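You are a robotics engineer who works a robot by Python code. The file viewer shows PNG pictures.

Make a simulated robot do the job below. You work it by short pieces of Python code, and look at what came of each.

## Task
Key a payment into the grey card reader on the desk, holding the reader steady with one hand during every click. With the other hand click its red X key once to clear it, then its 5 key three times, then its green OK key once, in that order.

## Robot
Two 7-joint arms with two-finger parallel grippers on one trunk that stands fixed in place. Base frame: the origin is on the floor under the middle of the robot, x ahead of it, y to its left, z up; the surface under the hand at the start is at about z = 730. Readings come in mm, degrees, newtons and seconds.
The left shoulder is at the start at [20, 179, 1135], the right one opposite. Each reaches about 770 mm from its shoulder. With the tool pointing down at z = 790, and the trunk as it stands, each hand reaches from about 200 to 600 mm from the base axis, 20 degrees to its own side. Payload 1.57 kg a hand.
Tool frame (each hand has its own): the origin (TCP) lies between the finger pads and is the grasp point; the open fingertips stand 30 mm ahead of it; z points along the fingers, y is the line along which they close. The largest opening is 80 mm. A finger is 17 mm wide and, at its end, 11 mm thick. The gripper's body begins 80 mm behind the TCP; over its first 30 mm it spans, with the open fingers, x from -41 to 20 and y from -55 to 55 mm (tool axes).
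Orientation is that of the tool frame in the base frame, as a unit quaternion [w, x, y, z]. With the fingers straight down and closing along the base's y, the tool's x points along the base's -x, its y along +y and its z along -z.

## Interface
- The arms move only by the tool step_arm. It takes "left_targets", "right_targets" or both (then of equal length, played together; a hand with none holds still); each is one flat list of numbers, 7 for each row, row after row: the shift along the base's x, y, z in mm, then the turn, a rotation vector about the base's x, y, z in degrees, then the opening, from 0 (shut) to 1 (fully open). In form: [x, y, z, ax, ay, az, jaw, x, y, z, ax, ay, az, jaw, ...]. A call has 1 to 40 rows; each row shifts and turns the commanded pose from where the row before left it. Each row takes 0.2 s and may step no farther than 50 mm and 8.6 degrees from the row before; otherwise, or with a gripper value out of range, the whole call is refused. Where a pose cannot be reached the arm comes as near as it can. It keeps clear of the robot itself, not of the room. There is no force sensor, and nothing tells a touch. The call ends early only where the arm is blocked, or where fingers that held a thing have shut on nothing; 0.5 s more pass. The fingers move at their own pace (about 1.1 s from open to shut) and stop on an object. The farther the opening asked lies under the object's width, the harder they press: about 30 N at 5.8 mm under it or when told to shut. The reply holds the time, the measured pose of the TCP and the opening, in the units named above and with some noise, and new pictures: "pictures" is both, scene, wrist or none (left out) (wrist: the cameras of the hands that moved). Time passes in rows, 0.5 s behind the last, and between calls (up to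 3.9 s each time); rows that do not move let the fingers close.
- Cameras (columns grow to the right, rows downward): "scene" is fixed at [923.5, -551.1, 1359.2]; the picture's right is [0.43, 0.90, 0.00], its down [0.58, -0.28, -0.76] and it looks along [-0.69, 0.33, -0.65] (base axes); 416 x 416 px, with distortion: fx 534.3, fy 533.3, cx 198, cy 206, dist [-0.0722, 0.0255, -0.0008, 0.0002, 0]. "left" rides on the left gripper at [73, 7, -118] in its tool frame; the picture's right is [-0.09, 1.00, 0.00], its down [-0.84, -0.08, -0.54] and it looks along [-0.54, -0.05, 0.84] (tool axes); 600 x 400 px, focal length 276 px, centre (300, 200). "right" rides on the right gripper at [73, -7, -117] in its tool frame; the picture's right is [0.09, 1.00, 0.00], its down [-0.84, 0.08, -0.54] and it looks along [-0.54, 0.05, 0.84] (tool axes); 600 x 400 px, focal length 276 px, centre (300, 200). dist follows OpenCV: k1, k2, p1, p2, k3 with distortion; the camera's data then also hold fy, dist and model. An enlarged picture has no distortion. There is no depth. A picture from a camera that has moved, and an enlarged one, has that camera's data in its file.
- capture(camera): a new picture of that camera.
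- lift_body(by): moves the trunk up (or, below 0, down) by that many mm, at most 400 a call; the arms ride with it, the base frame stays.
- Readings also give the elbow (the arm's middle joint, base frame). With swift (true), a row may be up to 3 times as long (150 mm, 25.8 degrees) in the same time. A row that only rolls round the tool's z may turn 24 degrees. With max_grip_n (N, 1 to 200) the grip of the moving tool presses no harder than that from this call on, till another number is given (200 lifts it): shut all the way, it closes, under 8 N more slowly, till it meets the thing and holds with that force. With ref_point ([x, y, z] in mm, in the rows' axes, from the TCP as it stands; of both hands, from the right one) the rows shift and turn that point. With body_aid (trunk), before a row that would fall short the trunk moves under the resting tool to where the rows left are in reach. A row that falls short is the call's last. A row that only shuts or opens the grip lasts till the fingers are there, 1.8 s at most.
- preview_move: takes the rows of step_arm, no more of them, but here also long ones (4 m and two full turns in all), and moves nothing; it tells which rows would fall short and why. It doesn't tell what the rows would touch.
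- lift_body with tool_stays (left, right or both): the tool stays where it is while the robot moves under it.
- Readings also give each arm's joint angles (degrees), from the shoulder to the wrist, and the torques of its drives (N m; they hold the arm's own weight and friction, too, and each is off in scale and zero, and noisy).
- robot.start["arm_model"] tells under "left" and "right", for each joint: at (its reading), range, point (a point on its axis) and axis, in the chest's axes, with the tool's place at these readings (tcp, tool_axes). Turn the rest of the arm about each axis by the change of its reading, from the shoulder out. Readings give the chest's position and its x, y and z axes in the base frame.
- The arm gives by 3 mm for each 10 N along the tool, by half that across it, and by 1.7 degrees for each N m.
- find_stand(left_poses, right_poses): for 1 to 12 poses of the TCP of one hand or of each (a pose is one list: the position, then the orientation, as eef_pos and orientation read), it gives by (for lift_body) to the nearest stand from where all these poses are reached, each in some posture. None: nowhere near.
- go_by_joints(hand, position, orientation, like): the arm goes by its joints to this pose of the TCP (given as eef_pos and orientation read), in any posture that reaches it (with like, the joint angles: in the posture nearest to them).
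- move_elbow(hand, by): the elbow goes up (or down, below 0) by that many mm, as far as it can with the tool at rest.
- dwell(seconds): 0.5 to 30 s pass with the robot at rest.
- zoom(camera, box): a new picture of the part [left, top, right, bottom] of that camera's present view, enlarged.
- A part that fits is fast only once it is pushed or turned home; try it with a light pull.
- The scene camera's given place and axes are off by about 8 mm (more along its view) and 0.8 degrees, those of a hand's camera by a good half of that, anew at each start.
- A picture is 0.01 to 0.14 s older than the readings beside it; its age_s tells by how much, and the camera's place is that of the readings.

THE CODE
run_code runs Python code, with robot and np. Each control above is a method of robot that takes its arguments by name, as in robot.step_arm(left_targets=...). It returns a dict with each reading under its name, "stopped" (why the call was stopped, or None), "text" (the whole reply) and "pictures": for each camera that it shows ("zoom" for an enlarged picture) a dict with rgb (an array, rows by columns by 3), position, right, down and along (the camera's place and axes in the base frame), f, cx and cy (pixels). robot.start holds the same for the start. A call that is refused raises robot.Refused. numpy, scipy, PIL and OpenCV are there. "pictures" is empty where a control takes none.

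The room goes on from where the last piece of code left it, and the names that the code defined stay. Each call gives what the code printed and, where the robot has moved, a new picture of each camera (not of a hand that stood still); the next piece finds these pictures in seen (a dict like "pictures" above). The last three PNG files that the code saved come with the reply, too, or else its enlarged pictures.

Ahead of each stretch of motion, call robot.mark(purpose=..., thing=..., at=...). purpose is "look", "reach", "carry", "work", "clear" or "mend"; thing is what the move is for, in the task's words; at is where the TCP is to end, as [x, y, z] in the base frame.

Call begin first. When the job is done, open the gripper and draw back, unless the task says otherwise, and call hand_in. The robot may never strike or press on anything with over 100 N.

Request:
begin()

```text
The code runs in /workdir/runs/start0.
clock: 0.0
left_eef_pos: [338.7, -12.4, 1017.7]
left_orientation: [0.0, 0.0, 1.0, 0.0]
left_opening: 79.7
left_joint angles: [83.1, 15.1, -63.9, 105.8, 90.0, -115.2, 89.2]
left_joint torques: [12.1, -0.34, 5.12, -0.03, 0.08, 0.06, -0.04]
left_elbow: [307.0, 227.2, 1111.2]
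right_eef_pos: [308.9, -406.7, 1022.9]
right_orientation: [0.0, -0.001, 1.0, -0.001]
right_opening: 80.1
right_joint angles: [41.7, 82.6, -17.4, 106.5, 91.6, -115.2, 20.6]
right_joint torques: [6.41, 7.81, 5.14, 0.15, 0.0, 0.0, -0.06]
right_elbow: [70.1, -467.7, 1116.4]
trunk travel left (down, up): [-188.0, 382.0]
chest position: [-0.0, 0.3, 1133.9]
chest axes: [[1.0, -0.0002, 0.0], [0.0002, 1.0, 0.0], [0.0, 0.0, 1.0]]
at 0 s; pictures: scene, right, left
```

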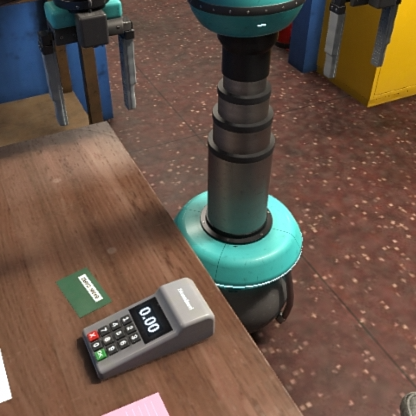

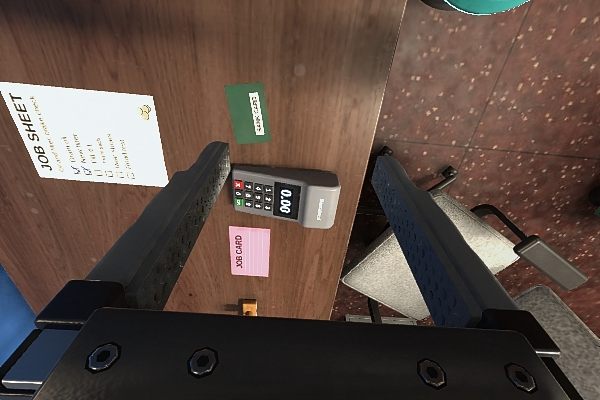

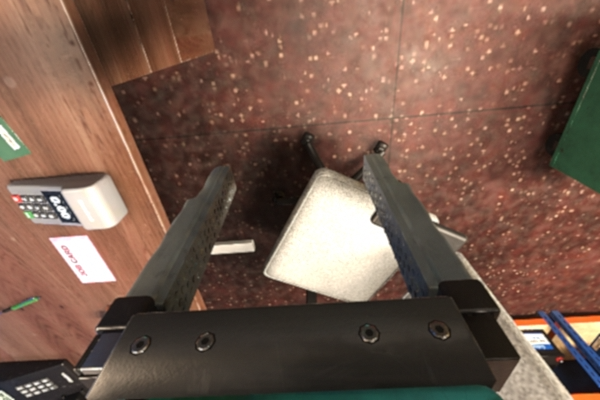

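```python
import numpy as np
from PIL import Image
S=robot.start
print(S.keys())
for k,v in S['pictures'].items():
    print(k,{a:(b if a!='rgb' else b.shape) for a,b in v.items()})
print(S['arm_model'])
z1=robot.zoom(camera='scene',box=[65,255,225,415])
z2=robot.zoom(camera='right',box=[220,150,355,240])
z3=robot.zoom(camera='left',box=[0,150,150,250])
for z in (z1,z2,z3):
    v=z['pictures']['zoom'];print({a:(b if a!='rgb' else b.shape) for a,b in v.items()})
```

```text
dict_keys(['stopped', 'text', 'clock', 'left_eef_pos', 'left_orientation', 'left_opening', 'left_joint angles', 'left_joint torques', 'left_elbow', 'right_eef_pos', 'right_orientation', 'right_opening', 'right_joint angles', 'right_joint torques', 'right_elbow', 'trunk travel left (down, up)', 'chest position', 'chest axes', 'pictures', 'arm_model'])
scene {'position': array([ 923.5, -551.1, 1359.2]), 'right': array([0.4301, 0.9028, 0.    ]), 'down': array([ 0.5838, -0.2781, -0.7628]), 'along': array([-0.6886,  0.3281, -0.6466]), 'f': 534.3, 'cx': 198.0, 'cy': 206.0, 'fy': 533.3, 'dist': array([-0.0722,  0.0255, -0.0008,  0.0002,  0.    ]), 'model': 'radial', 'age_s': 0.079, 'rgb': (416, 416, 3)}
right {'position': array([ 236.2, -414. , 1141.6]), 'right': array([-0.0922,  0.9958, -0.0026]), 'down': array([0.8372, 0.0789, 0.5412]), 'along': array([ 0.5391,  0.0477, -0.8409]), 'f': 276.2, 'cx': 300.0, 'cy': 200.0, 'age_s': 0.081, 'rgb': (400, 600, 3)}
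left {'position': array([ 265. ,   -5.8, 1134.8]), 'right': array([ 9.210e-02,  9.957e-01, -9.000e-04]), 'down': array([ 0.8383, -0.0771,  0.5397]), 'along': array([ 0.5373, -0.0506, -0.8418]), 'f': 276.2, 'cx': 300.0, 'cy': 200.0, 'age_s': 0.077, 'rgb': (400, 600, 3)}
{'left': {'at': [83.14, 15.05, -63.89, 105.77, 90.01, -115.17, 89.19], 'range': [[-66.0, 170.0], [-23.0, 147.0], [-147.0, 147.0], [2.0, 144.0], [-164.0, 164.0], [-115.0, 115.0], [-172.0, 172.0]], 'point': [[20.0, 113.2, 0.0], [20.0, 179.2, 0.0], [103.8, 201.9, -10.1], [307.2, 230.3, -22.0], [336.7, 152.8, 14.6], [339.0, -12.6, 92.2], [339.0, -12.6, 37.2]], 'axis': [[0.0, -1.0, 0.0], [0.1195, 0.0, 0.9928], [-0.9588, -0.2597, 0.1154], [0.0062, -0.425, -0.9052], [-0.0129, 0.9051, -0.4251], [-0.9999, -0.0142, 0.0001], [0.0001, -0.0002, 1.0]], 'slides': [False, False, False, False, False, False, False], 'tcp': [339.0, -12.6, -117.8], 'tool_axes': [[-1.0, 0.0, 0.0001], [0.0, 1.0, 0.0002], [-0.0001, 0.0002, -1.0]]}, 'right': {'at': [41.75, 82.56, -17.39, 106.53, 91.55, -115.17, 20.56], 'range': [[-66.0, 170.0], [-23.0, 147.0], [-147.0, 147.0], [2.0, 144.0], [-164.0, 164.0], [-115.0, 115.0], [-172.0, 172.0]], 'point': [[20.0, -113.2, 0.0], [20.0, -179.2, 0.0], [27.5, -265.8, -8.4], [70.8, -466.9, -16.4], [153.4, -466.0, 20.8], [308.2, -407.7, 98.5], [308.2, -407.7, 43.5]], 'axis': [[0.0, -1.0, 0.0], [-0.7461, 0.0, -0.6659], [0.0862, -0.9916, -0.0966], [-0.407, -0.1235, 0.905], [0.8472, 0.3192, 0.4246], [0.3522, -0.9359, 0.0007], [-0.0004, -0.0009, -1.0]], 'slides': [False, False, False, False, False, False, False], 'tcp': [308.2, -407.9, -111.5], 'tool_axes': [[-1.0, -0.0011, 0.0004], [-0.0011, 1.0, -0.0009], [-0.0004, -0.0009, -1.0]]}}
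{'position': array([ 923.5, -551.1, 1359.2]), 'right': array([0.4301, 0.9028, 0.    ]), 'down': array([ 0.5838, -0.2781, -0.7628]), 'along': array([-0.6886,  0.3281, -0.6466]), 'f': 1357.6, 'cx': 344.8, 'cy': -124.9, 'age_s': 0.079, 'rgb': (416, 416, 3)}
{'position': array([ 236.2, -414. , 1141.6]), 'right': array([-0.0922,  0.9958, -0.0026]), 'down': array([0.8372, 0.0789, 0.5412]), 'along': array([ 0.5391,  0.0477, -0.8409]), 'f': 1227.4, 'cx': 355.6, 'cy': 222.2, 'age_s': 0.081, 'rgb': (400, 600, 3)}
{'position': array([ 265. ,   -5.8, 1134.8]), 'right': array([ 9.210e-02,  9.957e-01, -9.000e-04]), 'down': array([ 0.8383, -0.0771,  0.5397]), 'along': array([ 0.5373, -0.0506, -0.8418]), 'f': 1104.6, 'cx': 1200.0, 'cy': 200.0, 'age_s': 0.077, 'rgb': (400, 600, 3)}
at 0 s; pictures: 002_zoom.png, 003_zoom.png, 004_zoom.png
```

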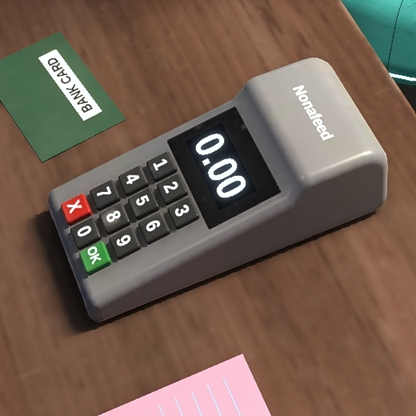

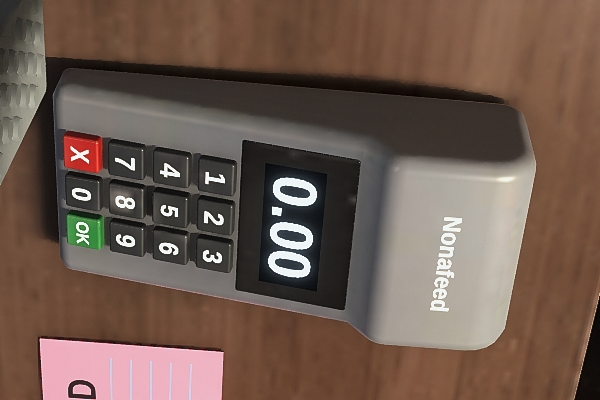

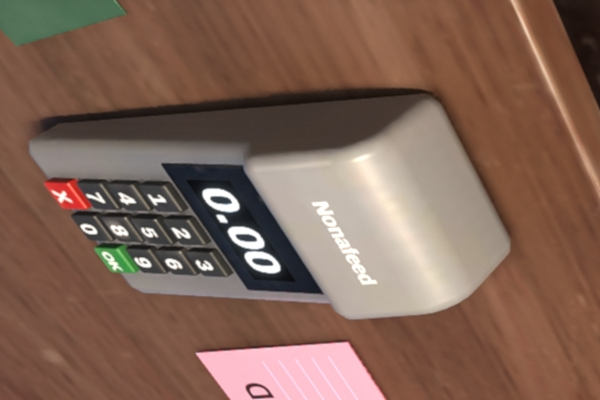

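```python
Z1,Z2,Z3=[z['pictures']['zoom'] for z in (z1,z2,z3)]
def ray(c,u,v):
    d=c['along']+c['right']*(u-c['cx'])/c['f']+c['down']*(v-c['cy'])/c.get('fy',c['f'])
    return np.array(c['position'],float),d/np.linalg.norm(d)
def tri(obs):
    A=np.zeros((3,3));b=np.zeros(3);R=[]
    for c,u,v in obs:
        o,d=ray(c,u,v);M=np.eye(3)-np.outer(d,d);A+=M;b+=M@o;R.append((o,M))
    p=np.linalg.solve(A,b)
    return p,[round(float(np.linalg.norm(M@(p-o))),1) for o,M in R]
def onz(c,u,v,z):
    o,d=ray(c,u,v);return o+d*(z-o[2])/d[2]
def proj(c,p):
    q=np.array(p)-c['position'];w=q@c['along']
    return np.array([c['cx']+c['f']*(q@c['right'])/w,c['cy']+c.get('fy',c['f'])*(q@c['down'])/w])
np.set_printoptions(precision=1,suppress=True)
F={'X':[(74,206),(81,155),(62,195)],'5':[(142,201),(170,210),(148,233)],'OK':[(94,255),(83,233),(112,262)],
'1':[(160,165),(214,178),(156,198)],'3':[(182,210),(212,256),(206,265)],'7':[(103,193),(124,163),(93,196)],'9':[(124,241),(126,241),(144,263)],
'dTL':[(236,106),(361,160),(245,166)],'dBL':[(166,140),(243,140),(162,163)],'dBR':[(208,229),(236,292),(247,290)],
'greenc':[(125,119),None,(126,14)],'greenc2':[(44,161),None,(18,45)],'pink':[(242,354),(224,351),(347,341)],'pink2':[None,(39,337),(196,352)]}
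for k,v in F.items():
    obs=[(c,*uv) for c,uv in zip((Z1,Z2,Z3),v) if uv]
    print(k,*tri(obs), [tri([obs[i],obs[j]])[0] for i in range(len(obs)) for j in range(i)])
a=robot.zoom(camera='scene',box=[75,310,150,385])
b=robot.zoom(camera='scene',box=[145,272,222,349])
c=robot.zoom(camera='right',box=[260,162,360,232])
```

```text
X [ 464.1 -493.1  753.9] [0.4, 1.2, 1.0] [array([ 464.6, -493.3,  755. ]), array([ 463.4, -492.7,  753.2]), array([ 464.8, -494. ,  752.7])]
5 [ 481.1 -460.3  760.5] [0.5, 0.6, 0.6] [array([ 481.5, -460.3,  760.8]), array([ 480.8, -460. ,  760.2]), array([ 481.1, -460.7,  760.4])]
OK [ 498.  -493.1  754.1] [0.8, 1.3, 1.0] [array([ 498.6, -493.2,  755.1]), array([ 497.3, -492.5,  753.5]), array([ 498.6, -494.1,  753.2])]
1 [ 464.4 -444.3  762.6] [0.7, 0.9, 0.9] [array([ 465. , -444.3,  763.1]), array([ 463.9, -443.9,  762.2]), array([ 464.3, -444.8,  762.5])]
3 [ 497.7 -443.7  763. ] [0.6, 1.3, 1.1] [array([ 498.3, -443.9,  764. ]), array([ 497. , -443.2,  762.4]), array([ 498.2, -444.5,  762.2])]
7 [ 464.5 -477.1  756.5] [0.6, 1.2, 1.0] [array([ 465.1, -477.2,  757.5]), array([ 463.8, -476.6,  756. ]), array([ 464.9, -478. ,  755.7])]
9 [ 498.3 -476.6  756.7] [0.7, 1.3, 1.1] [array([ 499. , -476.7,  757.6]), array([ 497.6, -476.1,  756. ]), array([ 498.7, -477.5,  755.9])]
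dTL [ 449.2 -393.1  769.2] [0.5, 0.3, 0.2] [array([ 449.2, -393. ,  769. ]), array([ 449.2, -392.9,  769.3]), array([ 449.1, -393.4,  769.1])]
dBL [ 449.2 -434.7  761. ] [0.4, 0.6, 0.6] [array([ 449.2, -435. ,  761.7]), array([ 448.9, -434.4,  760.8]), array([ 449.8, -435.3,  759.9])]
dBR [ 513.4 -435.   761.9] [0.5, 1.7, 1.9] [array([ 514.7, -435. ,  763. ]), array([ 512.3, -435. ,  760.6]), array([ 512.8, -434.8,  762.6])]
greenc [ 398.4 -444.7  728.7] [0.5, 0.5] [array([ 398.4, -444.7,  728.7])]
greenc2 [ 407.3 -496.6  728.2] [0.4, 0.4] [array([ 407.3, -496.6,  728.2])]
pink [ 568.4 -440.7  729.9] [1.2, 1.8, 2.5] [array([ 569.9, -440.4,  730.9]), array([ 567.4, -440.8,  728.4]), array([ 566.8, -440.4,  731.5])]
pink2 [ 568.7 -519.   728.9] [2.0, 2.0] [array([ 568.7, -519. ,  728.9])]
at 0 s; pictures: 005_zoom.png, 006_zoom.png, 007_zoom.png
```

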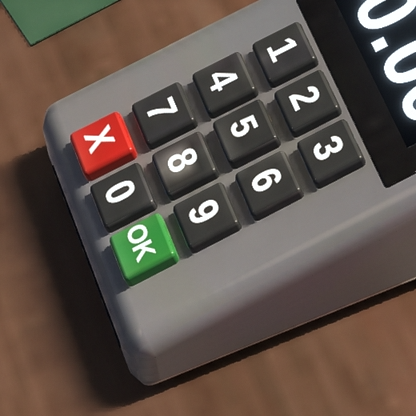

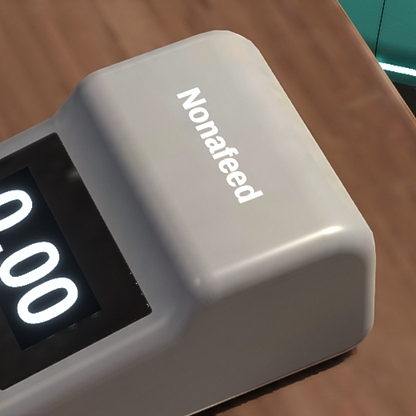

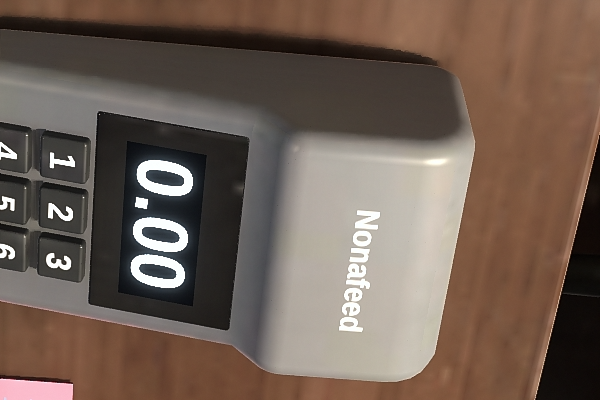

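```python
A_,B_,C_=[z['pictures']['zoom'] for z in (a,b,c)]
print('N',tri([(B_,188,97),(C_,368,217),(Z3,321,208)]))
print('d',tri([(B_,249,196),(C_,350,326),(Z3,368,280)]))
for uv in [(70,69),(250,82),(400,95),(500,103)]: print('R bottom edge',onz(Z2,*uv,729))
for uv in [(55,124),(250,108),(420,93)]: print('L bottom edge',onz(Z3,*uv,729))
for uv in [(440,100),(510,240)]: print('L rear bottom edge',onz(Z3,*uv,729))
for uv in [(98,321),(250,259),(375,210)]: print('S bottom edge',onz(Z1,*uv,729))
for zz in (780,785,790):
    print(zz,'R far top',[onz(C_,*uv,zz) for uv in [(275,373),(400,381)]],'S near top',[onz(B_,*uv,zz) for uv in [(95,70),(200,32)]])
    print('   R rear top',[onz(C_,*uv,zz) for uv in [(473,160),(437,340)]],'S rear top',[onz(B_,*uv,zz) for uv in [(250,42),(370,225)]])
    print('   front of top',[onz(C_,*uv,zz) for uv in [(297,160),(278,340)]])
print('desk edge',[onz(S['pictures']['right'],*uv,729) for uv in [(407,0),(370,160),(332,318)]])
```

```text
N (array([ 463.2, -360.4,  782.2]), [0.5, 0.6, 0.6])
d (array([ 499.4, -360.2,  781.8]), [0.9, 1.0, 1.7])
R bottom edge [ 443.5 -502.1  729. ]
R bottom edge [ 442.6 -435.5  729. ]
R bottom edge [ 442.7 -379.3  729. ]
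R bottom edge [ 442.5 -341.4  729. ]
L bottom edge [ 442.6 -503.8  729. ]
L bottom edge [ 442.8 -418.3  729. ]
L bottom edge [ 442.6 -344.7  729. ]
L rear bottom edge [ 446.5 -338.   729. ]
L rear bottom edge [ 516.9 -339.3  729. ]
S bottom edge [ 519.6 -500.1  729. ]
S bottom edge [ 518.9 -414.9  729. ]
S bottom edge [ 519.6 -340.   729. ]
780 R far top [array([ 520.9, -379.2,  780. ]), array([ 520.4, -342.6,  780. ])] S near top [array([ 442.7, -378.6,  780. ]), array([ 442.4, -347.7,  780. ])]
   R rear top [array([ 444.3, -334.2,  780. ]), array([ 504.5, -334.2,  780. ])] S rear top [array([ 451.5, -337. ,  780. ]), array([ 520.6, -335.5,  780. ])]
   front of top [array([ 448.7, -380.8,  780. ]), array([ 508.8, -379.6,  780. ])]
785 R far top [array([ 516.9, -379.7,  785. ]), array([ 516.4, -343.6,  785. ])] S near top [array([ 446.9, -380.1,  785. ]), array([ 446.6, -349.4,  785. ])]
   R rear top [array([ 441.4, -335.3,  785. ]), array([ 500.8, -335.3,  785. ])] S rear top [array([ 455.6, -338.8,  785. ]), array([ 524. , -337.3,  785. ])]
   front of top [array([ 445.7, -381.3,  785. ]), array([ 505.1, -380.1,  785. ])]
790 R far top [array([ 513. , -380.2,  790. ]), array([ 512.5, -344.6,  790. ])] S near top [array([ 451. , -381.6,  790. ]), array([ 450.7, -351.2,  790. ])]
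   R rear top [array([ 438.5, -336.4,  790. ]), array([ 497.1, -336.4,  790. ])] S rear top [array([ 459.7, -340.7,  790. ]), array([ 527.5, -339.2,  790. ])]
   front of top [array([ 442.8, -381.7,  790. ]), array([ 501.3, -380.6,  790. ])]
desk edge [array([ 201.8, -288.1,  729. ]), array([ 413.1, -284.5,  729. ]), array([ 835.6, -280.9,  729. ])]
at 0 s; pictures: none, as the robot has not moved
```

```python
f1=robot.zoom(camera='scene',box=[35,45,145,155])
f2=robot.zoom(camera='right',box=[160,125,265,195])
f3=robot.zoom(camera='right',box=[345,135,450,205])
```

```text
at 0 s; pictures: 008_zoom.png, 009_zoom.png, 010_zoom.png
```

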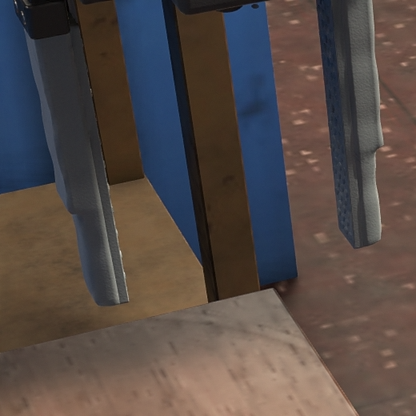

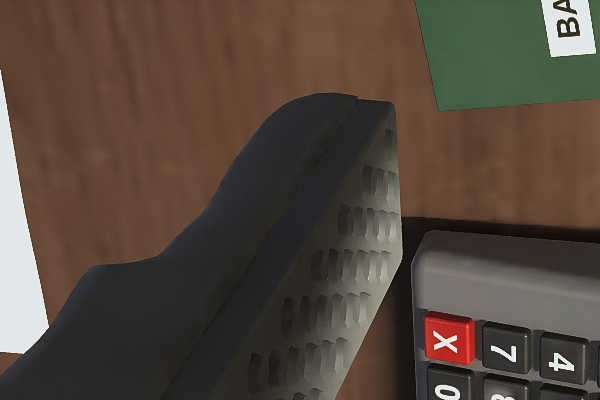

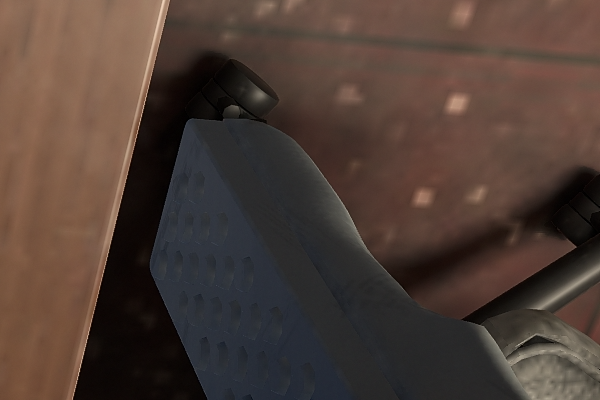

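```python
f4=robot.zoom(camera='scene',box=[25,65,95,135])
f5=robot.zoom(camera='scene',box=[95,50,165,120])
f6=robot.zoom(camera='scene',box=[315,10,395,90])
```

```text
at 0 s; pictures: 011_zoom.png, 012_zoom.png, 013_zoom.png
```

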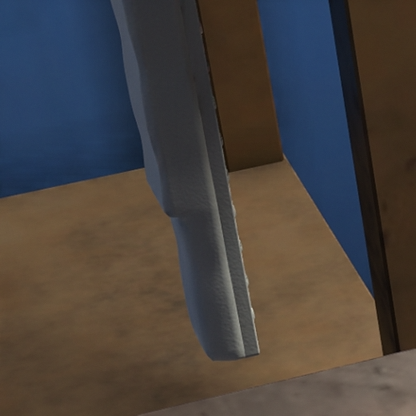

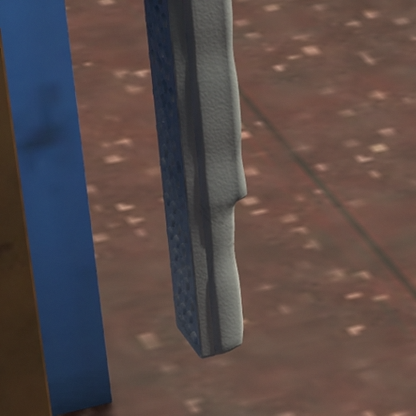

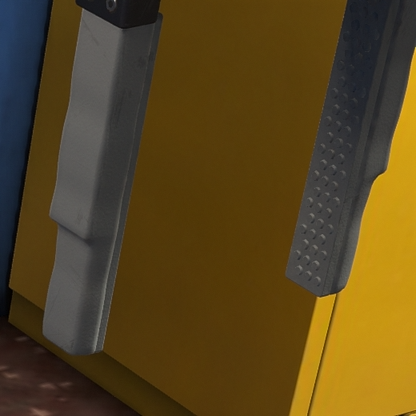

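```python
from scipy.spatial.transform import Rotation as Rot
def q2R(q): return Rot.from_quat([q[1],q[2],q[3],q[0]]).as_matrix()
def R2q(R):
    q=Rot.from_matrix(R).as_quat();return [float(q[3]),float(q[0]),float(q[1]),float(q[2])]
R0=np.diag([-1.,1,-1])
def ori(phi,th): return (Rot.from_euler('z',phi,degrees=True)*Rot.from_euler('y',-th,degrees=True)).as_matrix()@R0
# fingertip corners in tool frame
Rr=q2R(S['right_orientation']);pr=np.array(S['right_eef_pos'])
def totool(c,u,v,ax,val,R=Rr,p=pr):
    o,d=ray(c,u,v);o=R.T@(o-p);d=R.T@d;return o+d*(val-o[ax])/d[ax]
F2,F3=f2['pictures']['zoom'],f3['pictures']['zoom']
for uv in [(394,102),(402,255),(357,96),(318,93),(280,108)]: print('-y',totool(F2,*uv,2,30),totool(F2,*uv,1,-40))
for uv in [(188,120),(150,266),(222,120),(255,120),(295,143)]: print('+y',totool(F3,*uv,2,30),totool(F3,*uv,1,40))
for phi in (-45,-55,-65):
  for th in (40,45,50,55,60):
    R=ori(phi,th);p=np.array([478,-360,782])-R@np.array([8,0,30])
    r=robot.find_stand(left_poses=[list(map(float,p))+R2q(R)])
    print(phi,th,p,r['text'][:150].replace('\n',' '))
```

```text
-y [ 12.  -42.3  30. ] [ 16.  -40.   20.2]
-y [ -4.9 -42.3  30. ] [  0.2 -40.   20.2]
-y [ 12.3 -45.9  30. ] [ 21.6 -40.    7.2]
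-y [ 12.3 -49.7  30. ] [ 26.1 -40.   -4.2]
-y [ 10.3 -53.6  30. ] [ 28.7 -40.  -13.7]
+y [11.7 43.5 30. ] [15.9 40.  19.9]
+y [-5.3 43.5 30. ] [ 0.1 40.  19.8]
+y [12.  46.9 30. ] [19.7 40.  11.1]
+y [12.3 50.2 30. ] [23.1 40.   3.6]
+y [10.2 55.  30. ] [25.2 40.  -5.7]
-45 40 [ 468.7 -350.7  810.1] by: None
-45 45 [ 467.  -349.   808.9] by: None
-45 50 [ 465.4 -347.4  807.4] by: None
-45 55 [ 463.9 -345.9  805.8] by: None
-45 60 [ 462.5 -344.5  803.9] by: -100.0
-55 40 [ 470.5 -349.2  810.1] by: None
-55 45 [ 469.1 -347.3  808.9] by: None
-55 50 [ 467.8 -345.4  807.4] by: None
-55 55 [ 466.5 -343.6  805.8] by: -100.0
-55 60 [ 465.4 -342.   803.9] by: -100.0
-65 40 [ 472.4 -348.1  810.1] by: None
-65 45 [ 471.4 -345.9  808.9] by: None
-65 50 [ 470.5 -343.8  807.4] by: None
-65 55 [ 469.6 -341.9  805.8] by: None
-65 60 [ 468.7 -340.1  803.9] by: -100.0
at 0 s; pictures: scene
```

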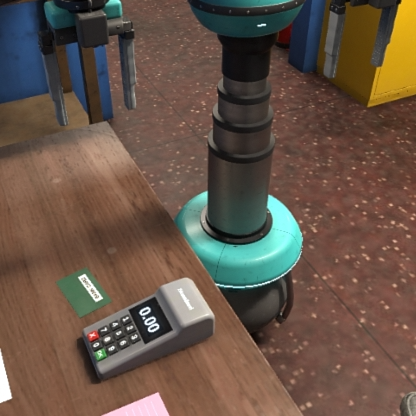

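```python
F4,F5,F6=[f['pictures']['zoom'] for f in (f4,f5,f6)]
print('scene tips R',onz(F4,259,353,992.9),onz(F5,201,357,992.9),onz(F5,177,325,992.9))
print('scene tips L',onz(F6,103,350,987.7),onz(F6,319,296,987.7),onz(F6,285,276,987.7))
print(tri([(F4,259,353),(F2,402,255)]),tri([(F5,201,357),(F3,150,266)]),tri([(F5,177,325),(F3,188,120)]))
AM=S['arm_model']
def fk(h,q,chest):
    m=AM[h];R=np.eye(3);t=np.zeros(3);P=[];AX=[]
    for i in range(7):
        p=np.array(m['point'][i]);a=np.array(m['axis'][i]);a/=np.linalg.norm(a)
        P.append(R@p+t+chest);AX.append(R@a)
        Ri=Rot.from_rotvec(a*np.radians(q[i]-m['at'][i])).as_matrix()
        t=R@(p-Ri@p)+t;R=R@Ri
    return R@np.array(m['tcp'])+t+chest,R@np.array(m['tool_axes']).T,np.array(P),np.array(AX)
for e in (2,10,20,30,40,50,60):
    q=list(AM['left']['at']);q[3]=e;P=fk('left',q,np.zeros(3))[2];print(e,np.linalg.norm(P[5]-P[1]))
for dz in (-100,-130,-160,-185):
    for th in (50,55,60,65):
        R=ori(-50,th);w=np.array([478,-360,782])-R@np.array([8,0,240])
        print('L',dz,th,np.linalg.norm(w-[20,179.5,1134+dz]).round(),end=' | ')
    print()
    for th in (20,25,30,35):
        R=ori(0,th);w=np.array([498,-493,754])-R@np.array([8,46,240])
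        print('R',dz,th,np.linalg.norm(w-[20,-179,1134+dz]).round(),end=' | ')
    print()
for th in (55,58,60,65):
  for thr in (25,30,35):
    R=ori(-50,th);p=np.array([478,-360,779])-R@np.array([8,0,30])
    R2=ori(0,thr);p2=np.array([498,-493,749])-R2@np.array([8,46,30])
    r=robot.find_stand(left_poses=[list(map(float,p))+R2q(R)],right_poses=[list(map(float,p2))+R2q(R2)])
    print(th,thr,r['text'])
```

```text
scene tips R [ 312.2 -447.   992.9] [ 311.7 -363.5  992.9] [ 295.4 -363.6  992.9]
scene tips L [343.8 -44.  987.7] [342.9  38.8 987.7] [327.2  38.5 987.7]
(array([ 313.5, -448. ,  993.9]), [0.8, 0.8]) (array([ 313.4, -363.9,  994. ]), [0.2, 0.2]) (array([ 296.7, -363.8,  993.7]), [0.2, 0.2])
2 560.8644076034933
10 562.7699850183285
20 561.3025794408741
30 555.5700875421187
40 545.6163497416283
50 531.5175110271958
60 513.3814776492103
L -100 50 537.0 | L -100 55 527.0 | L -100 60 519.0 | L -100 65 514.0 | 
R -100 20 543.0 | R -100 25 530.0 | R -100 30 517.0 | R -100 35 506.0 | 
L -130 50 533.0 | L -130 55 522.0 | L -130 60 513.0 | L -130 65 506.0 | 
R -130 20 541.0 | R -130 25 527.0 | R -130 30 514.0 | R -130 35 502.0 | 
L -160 50 530.0 | L -160 55 518.0 | L -160 60 508.0 | L -160 65 501.0 | 
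R -160 20 541.0 | R -160 25 526.0 | R -160 30 513.0 | R -160 35 500.0 | 
L -185 50 529.0 | L -185 55 516.0 | L -185 60 505.0 | L -185 65 497.0 | 
R -185 20 542.0 | R -185 25 527.0 | R -185 30 513.0 | R -185 35 500.0 | 
55 25 by: -100.0
55 30 by: -100.0
55 35 by: -100.0
58 25 by: -100.0
58 30 by: -100.0
58 35 by: -100.0
60 25 by: -100.0
60 30 by: -100.0
60 35 by: -100.0
65 25 by: -100.0
65 30 by: -100.0
65 35 by: -100.0
at 0 s; pictures: scene
```

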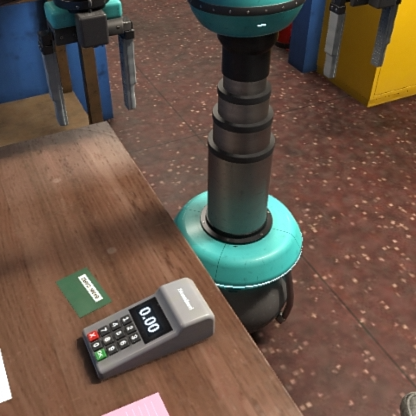

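```python
RL=ori(-52,57); RR=ori(0,28)
tipL=np.array([8,0,30.]); tipR=np.array([8,46.5,30.])
holdP=np.array([484,-361,781.5])
Xk=np.array([468,-494,753.5])
pL=holdP+[0,0,22]-RL@tipL; pR=Xk+[0,0,25]-RR@tipR
robot.mark(purpose='reach',thing='grey card reader',at=[float(v) for v in pL])
st=robot.lift_body(by=-120)
print(st['text'])
def rows(p0,Ra,p1,Rb,j0,j1,n,arc=0):
    s=np.linspace(0,1,n+1);s=0.5*s+0.5*(3*s*s-2*s**3)
    rv=Rot.from_matrix(Rb@Ra.T).as_rotvec(degrees=True)
    P=[np.array(p0)+(np.array(p1)-p0)*t+np.array([0,0,arc*4*t*(1-t)]) for t in s]
    out=[]
    for i in range(n): out+=list(P[i+1]-P[i])+list(rv*(s[i+1]-s[i]))+[j0+(j1-j0)*s[i+1]]
    return [float(v) for v in out]
rl=rows(st['left_eef_pos'],q2R(st['left_orientation']),pL,RL,1,0.2,14,15)
rr=rows(st['right_eef_pos'],q2R(st['right_orientation']),pR,RR,1,1,14,12)
print(pL,pR)
print(robot.preview_move(left_targets=rl,right_targets=rr)['text'])
```

```text
clock: 2.1
left_eef_pos: [338.4, -12.1, 899.0]
left_orientation: [0.001, 0.0, 1.0, 0.0]
left_opening: 79.7
left_joint angles: [83.1, 14.9, -63.7, 105.8, 90.0, -115.4, 89.3]
left_joint torques: [11.23, -0.13, 5.03, 0.23, -0.01, 0.18, -0.08]
left_elbow: [307.8, 229.8, 991.8]
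right_eef_pos: [308.2, -406.9, 903.7]
right_orientation: [0.0, 0.0, 1.0, 0.0]
right_opening: 80.1
right_joint angles: [41.8, 82.5, -17.2, 106.5, 91.5, -115.3, 20.6]
right_joint torques: [5.98, 8.11, 4.88, 0.15, 0.01, 0.09, -0.12]
right_elbow: [71.1, -468.4, 999.9]
trunk travel left (down, up): [-68.0, 502.0]
chest position: [0.6, 0.9, 1015.6]
chest axes: [[1.0, 0.0, 0.0], [0.0, 1.0, 0.0], [0.0, 0.0, 1.0]]
[ 471.2 -344.6  826.5] [ 461.  -540.5  808.7]
every row is in reach
at 2 s; pictures: scene, right, left
```

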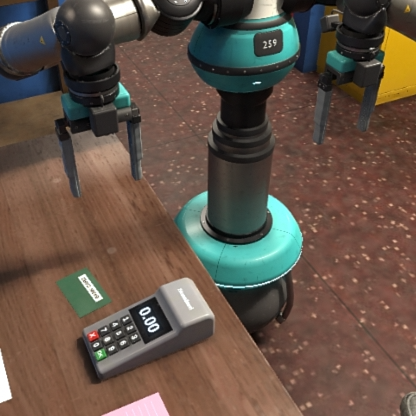

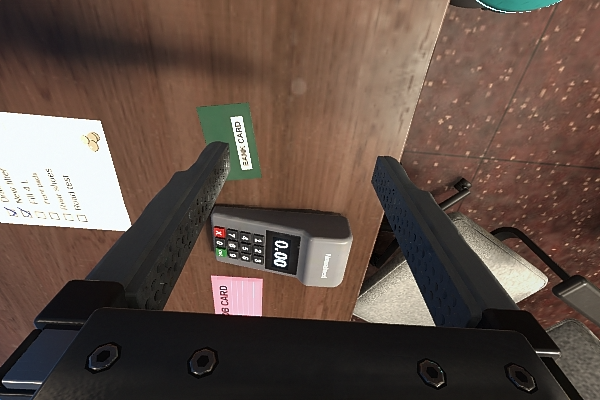

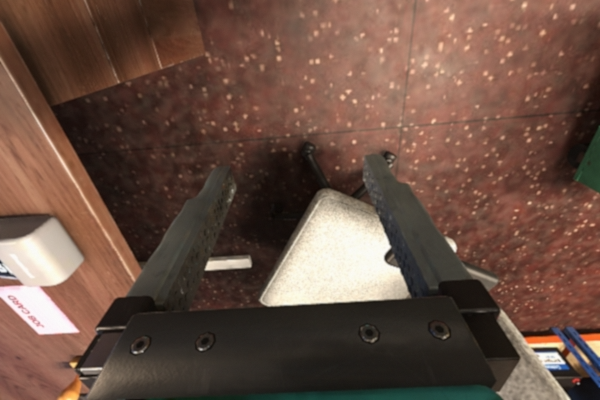

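```python
g1=robot.zoom(camera='right',box=[200,200,335,290]);G1=g1['pictures']['zoom']
g2=robot.zoom(camera='scene',box=[60,135,150,225]);G2=g2['pictures']['zoom']
print(g1.keys())
Image.fromarray(G1['rgb']).save('g1.png');Image.fromarray(G2['rgb']).save('g2.png')
st1=st
robot.mark(purpose='reach',thing='grey card reader (left hand) and its red X key (right hand)',at=[float(v) for v in pL])
st=robot.step_arm(left_targets=rl,right_targets=rr)
print(st['text']);st2=st
```

```text
dict_keys(['stopped', 'text', '4.44 times; it has an f, cx and cy of its own', 'pictures'])
clock: 5.6
left_eef_pos: [470.1, -346.1, 825.4]
left_orientation: [0.427, 0.387, 0.791, -0.209]
left_opening: 15.4
left_joint angles: [78.9, -21.0, -91.6, 55.8, 44.5, -37.6, 44.0]
left_joint torques: [11.73, -1.5, 4.92, 0.84, -0.36, 0.56, 0.01]
left_elbow: [275.9, 50.3, 963.0]
right_eef_pos: [461.1, -542.3, 808.9]
right_orientation: [0.239, -0.001, 0.971, -0.001]
right_opening: 80.1
right_joint angles: [40.7, 68.7, -20.4, 66.7, 73.0, -76.3, -15.2]
right_joint torques: [8.34, 9.69, 4.89, 2.43, 0.08, 0.45, -0.02]
right_elbow: [114.4, -447.5, 944.6]
left joints allow a turn about the tool's z of: [230.0, -70.0]
right joints allow a turn about the tool's z of: [190.0, -150.0]
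trunk travel left (down, up): [-68.0, 502.0]
chest position: [0.6, 0.8, 1015.6]
chest axes: [[1.0, 0.0, 0.0], [0.0, 1.0, 0.0001], [0.0, -0.0001, 1.0]]
at 6 s; pictures: scene, right, left, g1.png, g2.png
```

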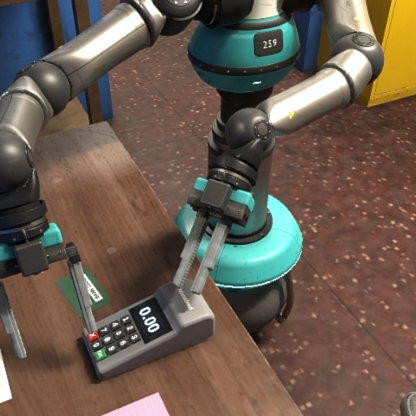

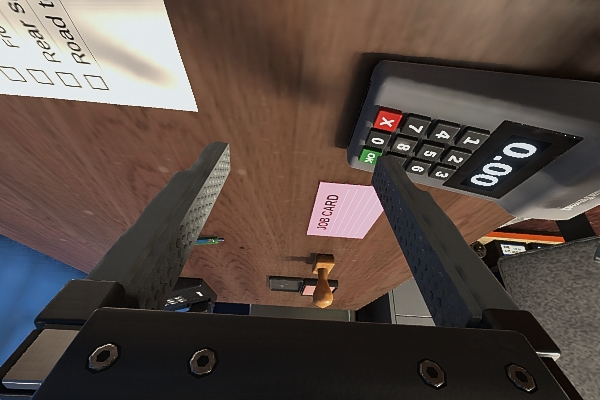

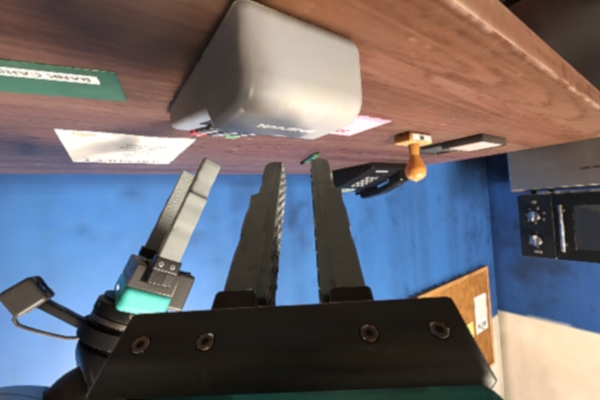

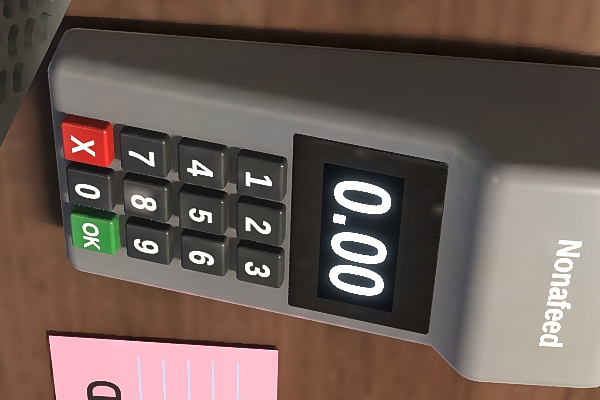

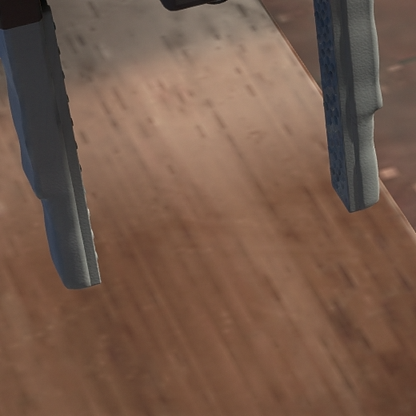

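```python
H1=robot.zoom(camera='right',box=[345,90,510,200])['pictures']['zoom']
H2=robot.zoom(camera='scene',box=[70,300,145,375])['pictures']['zoom']
H3=robot.zoom(camera='left',box=[175,90,340,200])['pictures']['zoom']
for c in (G1,H1,H3,st2['pictures']['right'],seen['right']): print({a:b for a,b in c.items() if a!='rgb'})
```

```text
Traceback (most recent call last):
  File "code10", line 5, in <module>
    for c in (G1,H1,H3,st2['pictures']['right'],seen['right']): print({a:b for a,b in c.items() if a!='rgb'})
                       ~~~~~~~~~~~~~~~^^^^^^^^^
KeyError: 'right'
at 6 s; pictures: 050_zoom.png, 051_zoom.png, 052_zoom.png
```

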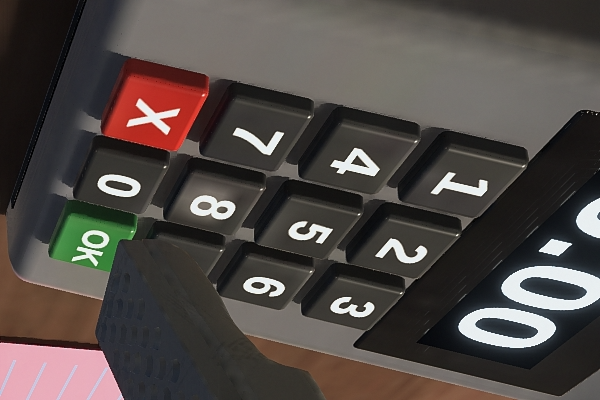

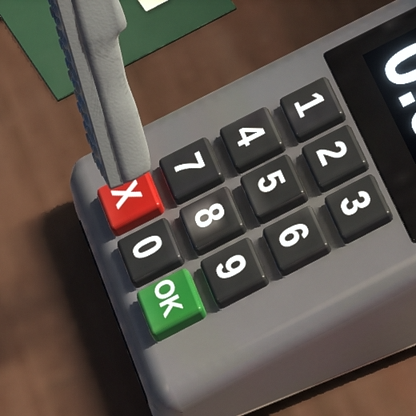

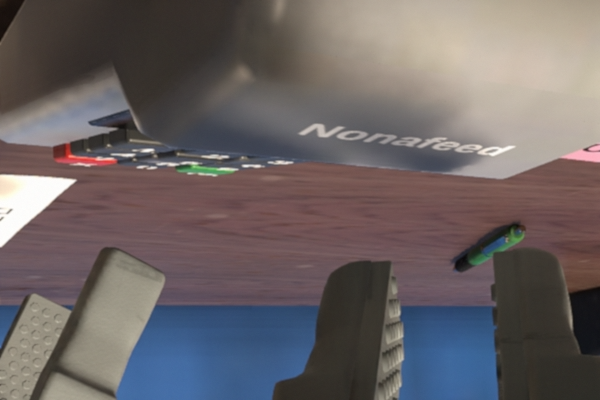

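```python
H4=robot.zoom(camera='scene',box=[145,265,222,342])['pictures']['zoom']
H5=robot.zoom(camera='right',box=[420,110,600,230])['pictures']['zoom']
H6=robot.zoom(camera='scene',box=[0,310,70,380])['pictures']['zoom']
```

```text
at 6 s; pictures: 053_zoom.png, 054_zoom.png, 055_zoom.png
```

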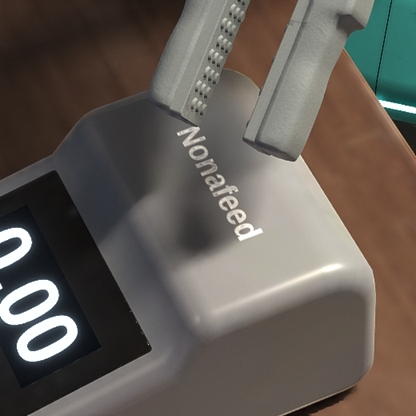

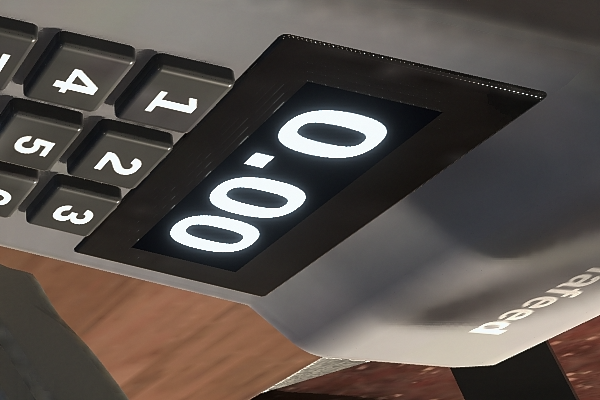

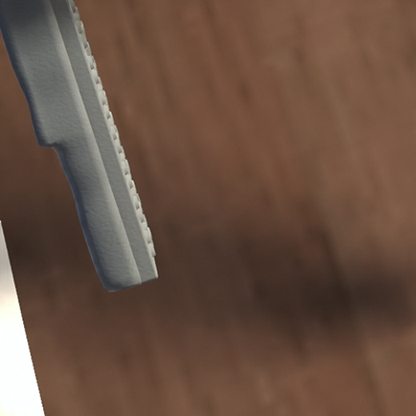

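```python
import cv2
from scipy.optimize import least_squares
def blob(c,u,v,th=150):
    g=c['rgb'].min(2)
    n,lab,stt,cen=cv2.connectedComponentsWithStats((g>th).astype(np.uint8))
    d=np.linalg.norm(cen-[u,v],axis=1)+1e3*(stt[:,4]<40);d[0]=1e9
    i=d.argmin()
    return (cen[i]+0.5) if d[i]<8 else None
seeds={
 'A_':('s',A_,{'X':(98,139),'7':(160,108),'4':(222,81),'1':(281,50),'0':(117,192),'8':(182,160),'5':(244,128),'2':(304,98),'9':(203,212),'6':(265,180),'3':(327,148)}),
 'H2':('s',H2,{'7':(187,163),'4':(250,136),'1':(309,105),'0':(145,246),'8':(209,214),'5':(271,183),'2':(331,153),'9':(230,267),'6':(293,235),'3':(354,203)}),
 'Z2':('r',Z2,{'X':(81,155),'7':(126,163),'4':(169,171),'1':(214,178),'0':(81,194),'8':(125,202),'5':(170,210),'2':(213,218),'9':(126,241),'6':(169,249),'3':(212,256)}),
 'G1':('r',G1,{'X':(83,146),'7':(143,158),'4':(199,170),'1':(258,180),'0':(87,191),'8':(143,202),'5':(201,214),'2':(258,225),'9':(146,246),'6':(202,257),'3':(257,268)}),
 'H1':('r',H1,{'X':(153,117),'7':(260,141),'4':(355,162),'1':(460,184),'0':(118,185),'8':(212,207),'5':(310,230),'2':(401,252),'6':(264,287),'3':(353,307)}),
 'Z3':('l',Z3,{'X':(62,195),'7':(94,196),'4':(124,198),'1':(156,198),'0':(88,229),'8':(117,231),'5':(148,233),'2':(181,234),'9':(144,263),'6':(174,264),'3':(206,265)}),
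}
obs=[]
for nm,(k,c,d) in seeds.items():
    for key,uv in d.items():
        b=blob(c,*uv,th=165 if k!='l' else 150)
        if b is not None: obs.append((k,c,key,b,1.0,nm))
        else: print('miss',nm,key)
man=[('s',Z1,'dTL',(236,106)),('r',Z2,'dTL',(361,160)),('r',G1,'dTL',(447,163)),('r',H5,'dTL',(546,96)),
('s',Z1,'dBL',(166,140)),('r',Z2,'dBL',(243,141)),('l',Z3,'dBL',(162,163)),('r',G1,'dBL',(294,134)),('r',H5,'dBL',(286,37)),('s',H2,'dBL',(324,53)),
('s',Z1,'dBR',(208,229)),('r',Z2,'dBR',(236,292)),('l',Z3,'dBR',(247,290)),('r',G1,'dBR',(288,304)),('r',H5,'dBR',(74,251)),
('s',B_,'N',(188,97)),('r',C_,'N',(368,217)),('l',Z3,'N',(321,208)),('l',H3,'N',(321,131)),('r',G1,'N',(569,249)),
('s',B_,'d',(249,196)),('r',C_,'d',(350,326)),('l',Z3,'d',(368,280)),('l',H3,'d',(495,151)),('r',G1,'d',(549,341)),('r',H5,'d',(489,329)),
('l',H3,'3',(281,162)),('l',H3,'X',(70,166))]
for k,c,key,uv in man: obs.append((k,c,key,np.array(uv,float),2.0,'man'))
def pose(s,h): return np.array(s[h+'_eef_pos']),q2R(s[h+'_orientation']),s[h+'_opening']
# finger pad corners: (cam, pic, state, hand, sx, sy, uv)
fo=[('r',F2,S,'right',1,-1,(394,102)),('r',F2,S,'right',-1,-1,(402,255)),('r',F3,S,'right',1,1,(188,120)),('r',F3,S,'right',-1,1,(150,266)),
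('s',F4,S,'right',-1,-1,(259,353)),('s',F5,S,'right',-1,1,(201,357)),('s',F5,S,'right',1,1,(177,325)),
('s',F6,S,'left',-1,-1,(103,350)),('s',F6,S,'left',-1,1,(319,296)),('s',F6,S,'left',1,1,(285,276)),
('s',G2,st1,'right',-1,-1,(101,283)),('s',G2,st1,'right',-1,1,(350,212)),('s',G2,st1,'right',1,1,(332,184)),
('s',H2,st2,'right',-1,1,(110,189)),('s',H6,st2,'right',-1,-1,(158,277)),('r',H1,st2,'right',1,1,(120,240)),('r',H1,st2,'right',-1,1,(96,333)),
('s',H4,st2,'left',-1,-1,(196,126)),('s',H4,st2,'left',-1,1,(254,148)),('s',H4,st2,'left',1,1,(243,139)),
('l',H3,st2,'left',1,-1,(391,261)),('l',H3,st2,'left',1,1,(493,253))]
keys=sorted({o[2] for o in obs})
P0=np.array([tri([(o[1],*o[3]) for o in obs if o[2]==k])[0] for k in keys])
def fix(c,e):
    M=np.array([c['right'],c['down'],c['along']]).T
    M2=M@Rot.from_rotvec(e[3:],degrees=True).as_matrix()
    d=dict(c);d['position']=c['position']+M@e[:3];d['right'],d['down'],d['along']=M2.T;return d
ci={'s':0,'r':1,'l':2}
def res(x):
    E=x[:18].reshape(3,6);g,w,tz=x[18:21];P=x[21:].reshape(-1,3);r=[]
    for k,c,key,uv,sg,_ in obs: r+=list((proj(fix(c,E[ci[k]]),P[keys.index(key)])-uv)/sg)
    for k,c,s,h,sx,sy,uv in fo:
        p,R,op=pose(s,h);r+=list((proj(fix(c,E[ci[k]]),p+R@[sx*w,sy*(op/2+g),tz])-uv)/2.5)
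    r+=list(E[0]/[8,8,12,.8,.8,.8])+list(E[1]/[4,4,7,.5,.5,.5])+list(E[2]/[4,4,7,.5,.5,.5])+[(g-1.5)/1,(w-8)/1,(tz-30)/0.7]
    return np.array(r)
sol=least_squares(res,np.r_[np.zeros(18),1.5,8,30,P0.ravel()],loss='soft_l1')
E=sol.x[:18].reshape(3,6);PK=dict(zip(keys,sol.x[21:].reshape(-1,3)))
np.set_printoptions(precision=2)
print(E,sol.x[18:21],np.sqrt(np.mean(sol.fun**2)),np.abs(sol.fun).max())
for k in keys: print(k,PK[k])
print(sol.fun[2*len(obs):2*len(obs)+2*len(fo)].reshape(-1,2)*2.5)
p,R,_=pose(st2,'right');print('R tip',p+R@tipR)
p,R,_=pose(st2,'left');print('L tip',p+R@tipL,p+R@[8,20,30],p+R@[8,-20,30])
```

```text
[[-7.69 -8.54  8.12 -0.44  0.39 -0.03]
 [-1.23  6.61  4.43  0.91  0.11 -0.12]
 [ 1.43 -1.52 -7.26 -0.12  0.02 -0.23]] [ 1.23  8.02 25.89] 1.3444510249999195 7.352818714427281
0 [ 478.77 -492.5   758.4 ]
1 [ 462.22 -443.91  767.73]
2 [ 478.7  -443.77  767.77]
3 [ 495.36 -443.76  767.75]
4 [ 462.55 -459.92  764.64]
5 [ 478.53 -459.8   765.34]
6 [ 495.13 -460.06  764.65]
7 [ 462.39 -475.37  761.64]
8 [ 478.77 -476.3   761.53]
9 [ 495.2  -476.12  761.53]
N [ 461.49 -361.26  785.73]
X [ 462.13 -492.65  758.96]
d [ 496.28 -361.32  785.75]
dBL [ 446.92 -434.41  765.99]
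dBR [ 510.14 -434.87  765.93]
dTL [ 446.54 -394.1   774.03]
[[  3.25   2.54]
 [  1.8    1.17]
 [  0.33   2.2 ]
 [  0.91   0.21]
 [  1.35   2.59]
 [  5.73   2.16]
 [  5.28   1.46]
 [ -2.5   -0.6 ]
 [  1.33  -0.34]
 [  0.72  -1.64]
 [ -3.16   1.44]
 [ -0.19   1.47]
 [  0.21   1.82]
 [-11.84  -1.41]
 [-17.81   0.73]
 [-11.8   -0.07]
 [-11.19  -0.59]
 [-18.38 -11.65]
 [-12.26  -8.68]
 [ 14.97  11.  ]
 [ -7.79  -0.7 ]
 [ -0.38  -1.59]]
R tip [ 467.87 -495.86  778.5 ]
L tip [ 482.8  -362.44  802.25] [ 498.59 -350.17  802.25] [ 467.   -374.71  802.26]
at 6 s; pictures: none, as the robot has not moved
```

```python
for nm,c,s,h in [('Z2',Z2,S,'right'),('F3',F3,S,'right'),('G1',G1,st1,'right'),('H1',H1,st2,'right'),('H5',H5,st2,'right'),('seen',seen.get('right',H5),st2,'right'),('Z3',Z3,S,'left'),('H3',H3,st2,'left')]:
    p,R,_=pose(s,h);print(nm,c['position'],R.T@(c['position']-p),(R.T@c['along']*100),(R.T@c['right']*100))
cap=robot.capture(camera='right');print(cap['text'],{a:b for a,b in cap['pictures']['right'].items() if a!='rgb'})
stid={id(S):0,id(st1):1,id(st2):2}
picst={id(c):0 for c in (Z2,C_,F2,F3,Z3)};picst[id(G1)]=1
for c in (H1,H5,H3): picst[id(c)]=2
def unpack(x):
    return x[:18].reshape(3,6),x[18:23],x[23:41].reshape(2,3,3),x[41:].reshape(-1,3)
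def cam(k,c,E,D):
    d=fix(c,E[ci[k]])
    if k!='s': d['position']=d['position']+D[ci[k]-1,picst[id(c)]]
    return d
def res(x):
    E,(g,w,tz,gl,tzl),D,P=unpack(x);r=[]
    for k,c,key,uv,sg,_ in obs: r+=list((proj(cam(k,c,E,D),P[keys.index(key)])-uv)/sg)
    for k,c,s,h,sx,sy,uv in fo:
        p,R,op=pose(s,h);p=p+D[0 if h=='right' else 1,stid[id(s)]]
        t=[sx*w,sy*(op/2+g),tz] if op>70 else [sx*w,sy*(op/2+gl),tzl]
        r+=list((proj(cam(k,c,E,D),p+R@t)-uv)/2.0)
    r+=list(E[0]/[8,8,12,.8,.8,.8])+list(E[1]/[4,4,7,.5,.5,.5])+list(E[2]/[4,4,7,.5,.5,.5])+[(g-1.5)/1,(w-8)/1,(tz-30)/0.3,(gl-1.5)/3,(tzl-35)/10]+list(D.ravel()/0.8)
    return np.array(r)
sol=least_squares(res,np.r_[np.zeros(18),1.5,8,30,1.5,35,np.zeros(18),P0.ravel()],loss='soft_l1',f_scale=1.5)
E,fg,D,P=unpack(sol.x);PK=dict(zip(keys,P))
print(E,fg,D,np.sqrt(np.mean(sol.fun**2)),np.abs(sol.fun).max())
for k in keys: print(k,PK[k])
print(sol.fun[2*len(obs):2*len(obs)+2*len(fo)].reshape(-1,2).T*2)
for o,r in zip(obs,sol.fun[:2*len(obs)].reshape(-1,2)):
    if np.abs(r).max()>1.5: print(o[0],o[2],o[5],r)
```

```text
Z2 [ 236.2 -414.  1141.6] [  72.71   -7.39 -118.69] [-53.92   4.83  84.08] [ 9.02 99.6   0.06]
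F3 [ 236.2 -414.  1141.6] [  72.71   -7.39 -118.69] [-53.92   4.83  84.08] [ 9.02 99.6   0.06]
G1 [ 235.2 -413.5 1021.8] [  73.    -6.6 -118.1] [-53.94   4.82  84.07] [ 9.24 99.57  0.23]
H1 [ 342.5 -547.4  879.2] [  72.43   -5.1  -117.31] [-54.07   4.8   83.99] [ 8.95 99.6   0.07]
H5 [ 342.5 -547.4  879.2] [  72.43   -5.1  -117.31] [-54.07   4.8   83.99] [ 8.95 99.6   0.07]
seen [ 342.5 -547.4  879.2] [  72.43   -5.1  -117.31] [-54.07   4.8   83.99] [ 8.95 99.6   0.07]
Z3 [ 265.    -5.8 1134.8] [  73.7    6.6 -117.1] [-53.73  -5.06  84.18] [-9.21 99.57  0.09]
H3 [ 391.  -232.5  830.4] [  71.66    7.26 -118.32] [-54.09  -5.03  83.96] [-9.26 99.57  0.  ]
taken {'position': array([ 342.5, -547.4,  879.2]), 'right': array([-0.08,  1.  , -0.04]), 'down': array([0.49, 0.08, 0.87]), 'along': array([ 0.87,  0.05, -0.49]), 'f': 276.2, 'cx': 300.0, 'cy': 200.0, 'age_s': 0.074}
[[-6.15 -3.14  9.73 -0.27  0.24  0.02]
 [-1.09  2.61  9.78  0.33  0.02 -0.06]
 [ 0.48 -3.21 -5.77 -0.1   0.11 -0.39]] [ 0.91  7.99 29.93  0.47 29.33] [[[-1.3  -0.61  0.1 ]
  [ 0.05 -0.89  0.93]
  [-0.35  0.86 -0.17]]

 [[ 0.34 -0.15  0.05]
  [-0.    0.    0.  ]
  [ 1.43  0.92 -0.88]]] 1.1720409632401285 8.048102109593145
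0 [ 479.89 -493.13  755.95]
1 [ 463.46 -444.97  765.09]
2 [ 479.89 -444.76  765.12]
3 [ 496.56 -444.67  765.11]
4 [ 463.74 -460.86  762.09]
5 [ 479.66 -460.66  762.76]
6 [ 496.24 -460.88  762.06]
7 [ 463.54 -476.16  759.18]
8 [ 479.88 -477.03  759.03]
9 [ 496.44 -476.95  759.06]
N [ 462.83 -362.37  783.  ]
X [ 463.19 -493.21  756.65]
d [ 497.95 -362.65  782.75]
dBL [ 448.36 -435.62  763.29]
dBR [ 511.38 -435.84  763.28]
dTL [ 448.7  -395.32  770.36]
[[  1.43   0.76   4.62   4.5    0.64   1.3    1.2   -1.24   0.98   0.56
   -3.07  -2.08  -1.49  -5.54  -7.98  -9.23  -9.05 -13.78 -12.88  14.52
    1.94  -0.71]
 [  1.55   1.     0.46  -0.75   0.03   0.53   0.3   -0.27   0.35  -0.7
   -0.05   0.62   1.23   0.25   1.28  -1.14  -1.15  -4.55  -3.65  16.1
   -0.55  -0.32]]
s N man [1.57 0.81]
l N man [-2.63  0.45]
l X man [ 4.24 -0.91]
at 6 s; pictures: none, as the robot has not moved
```

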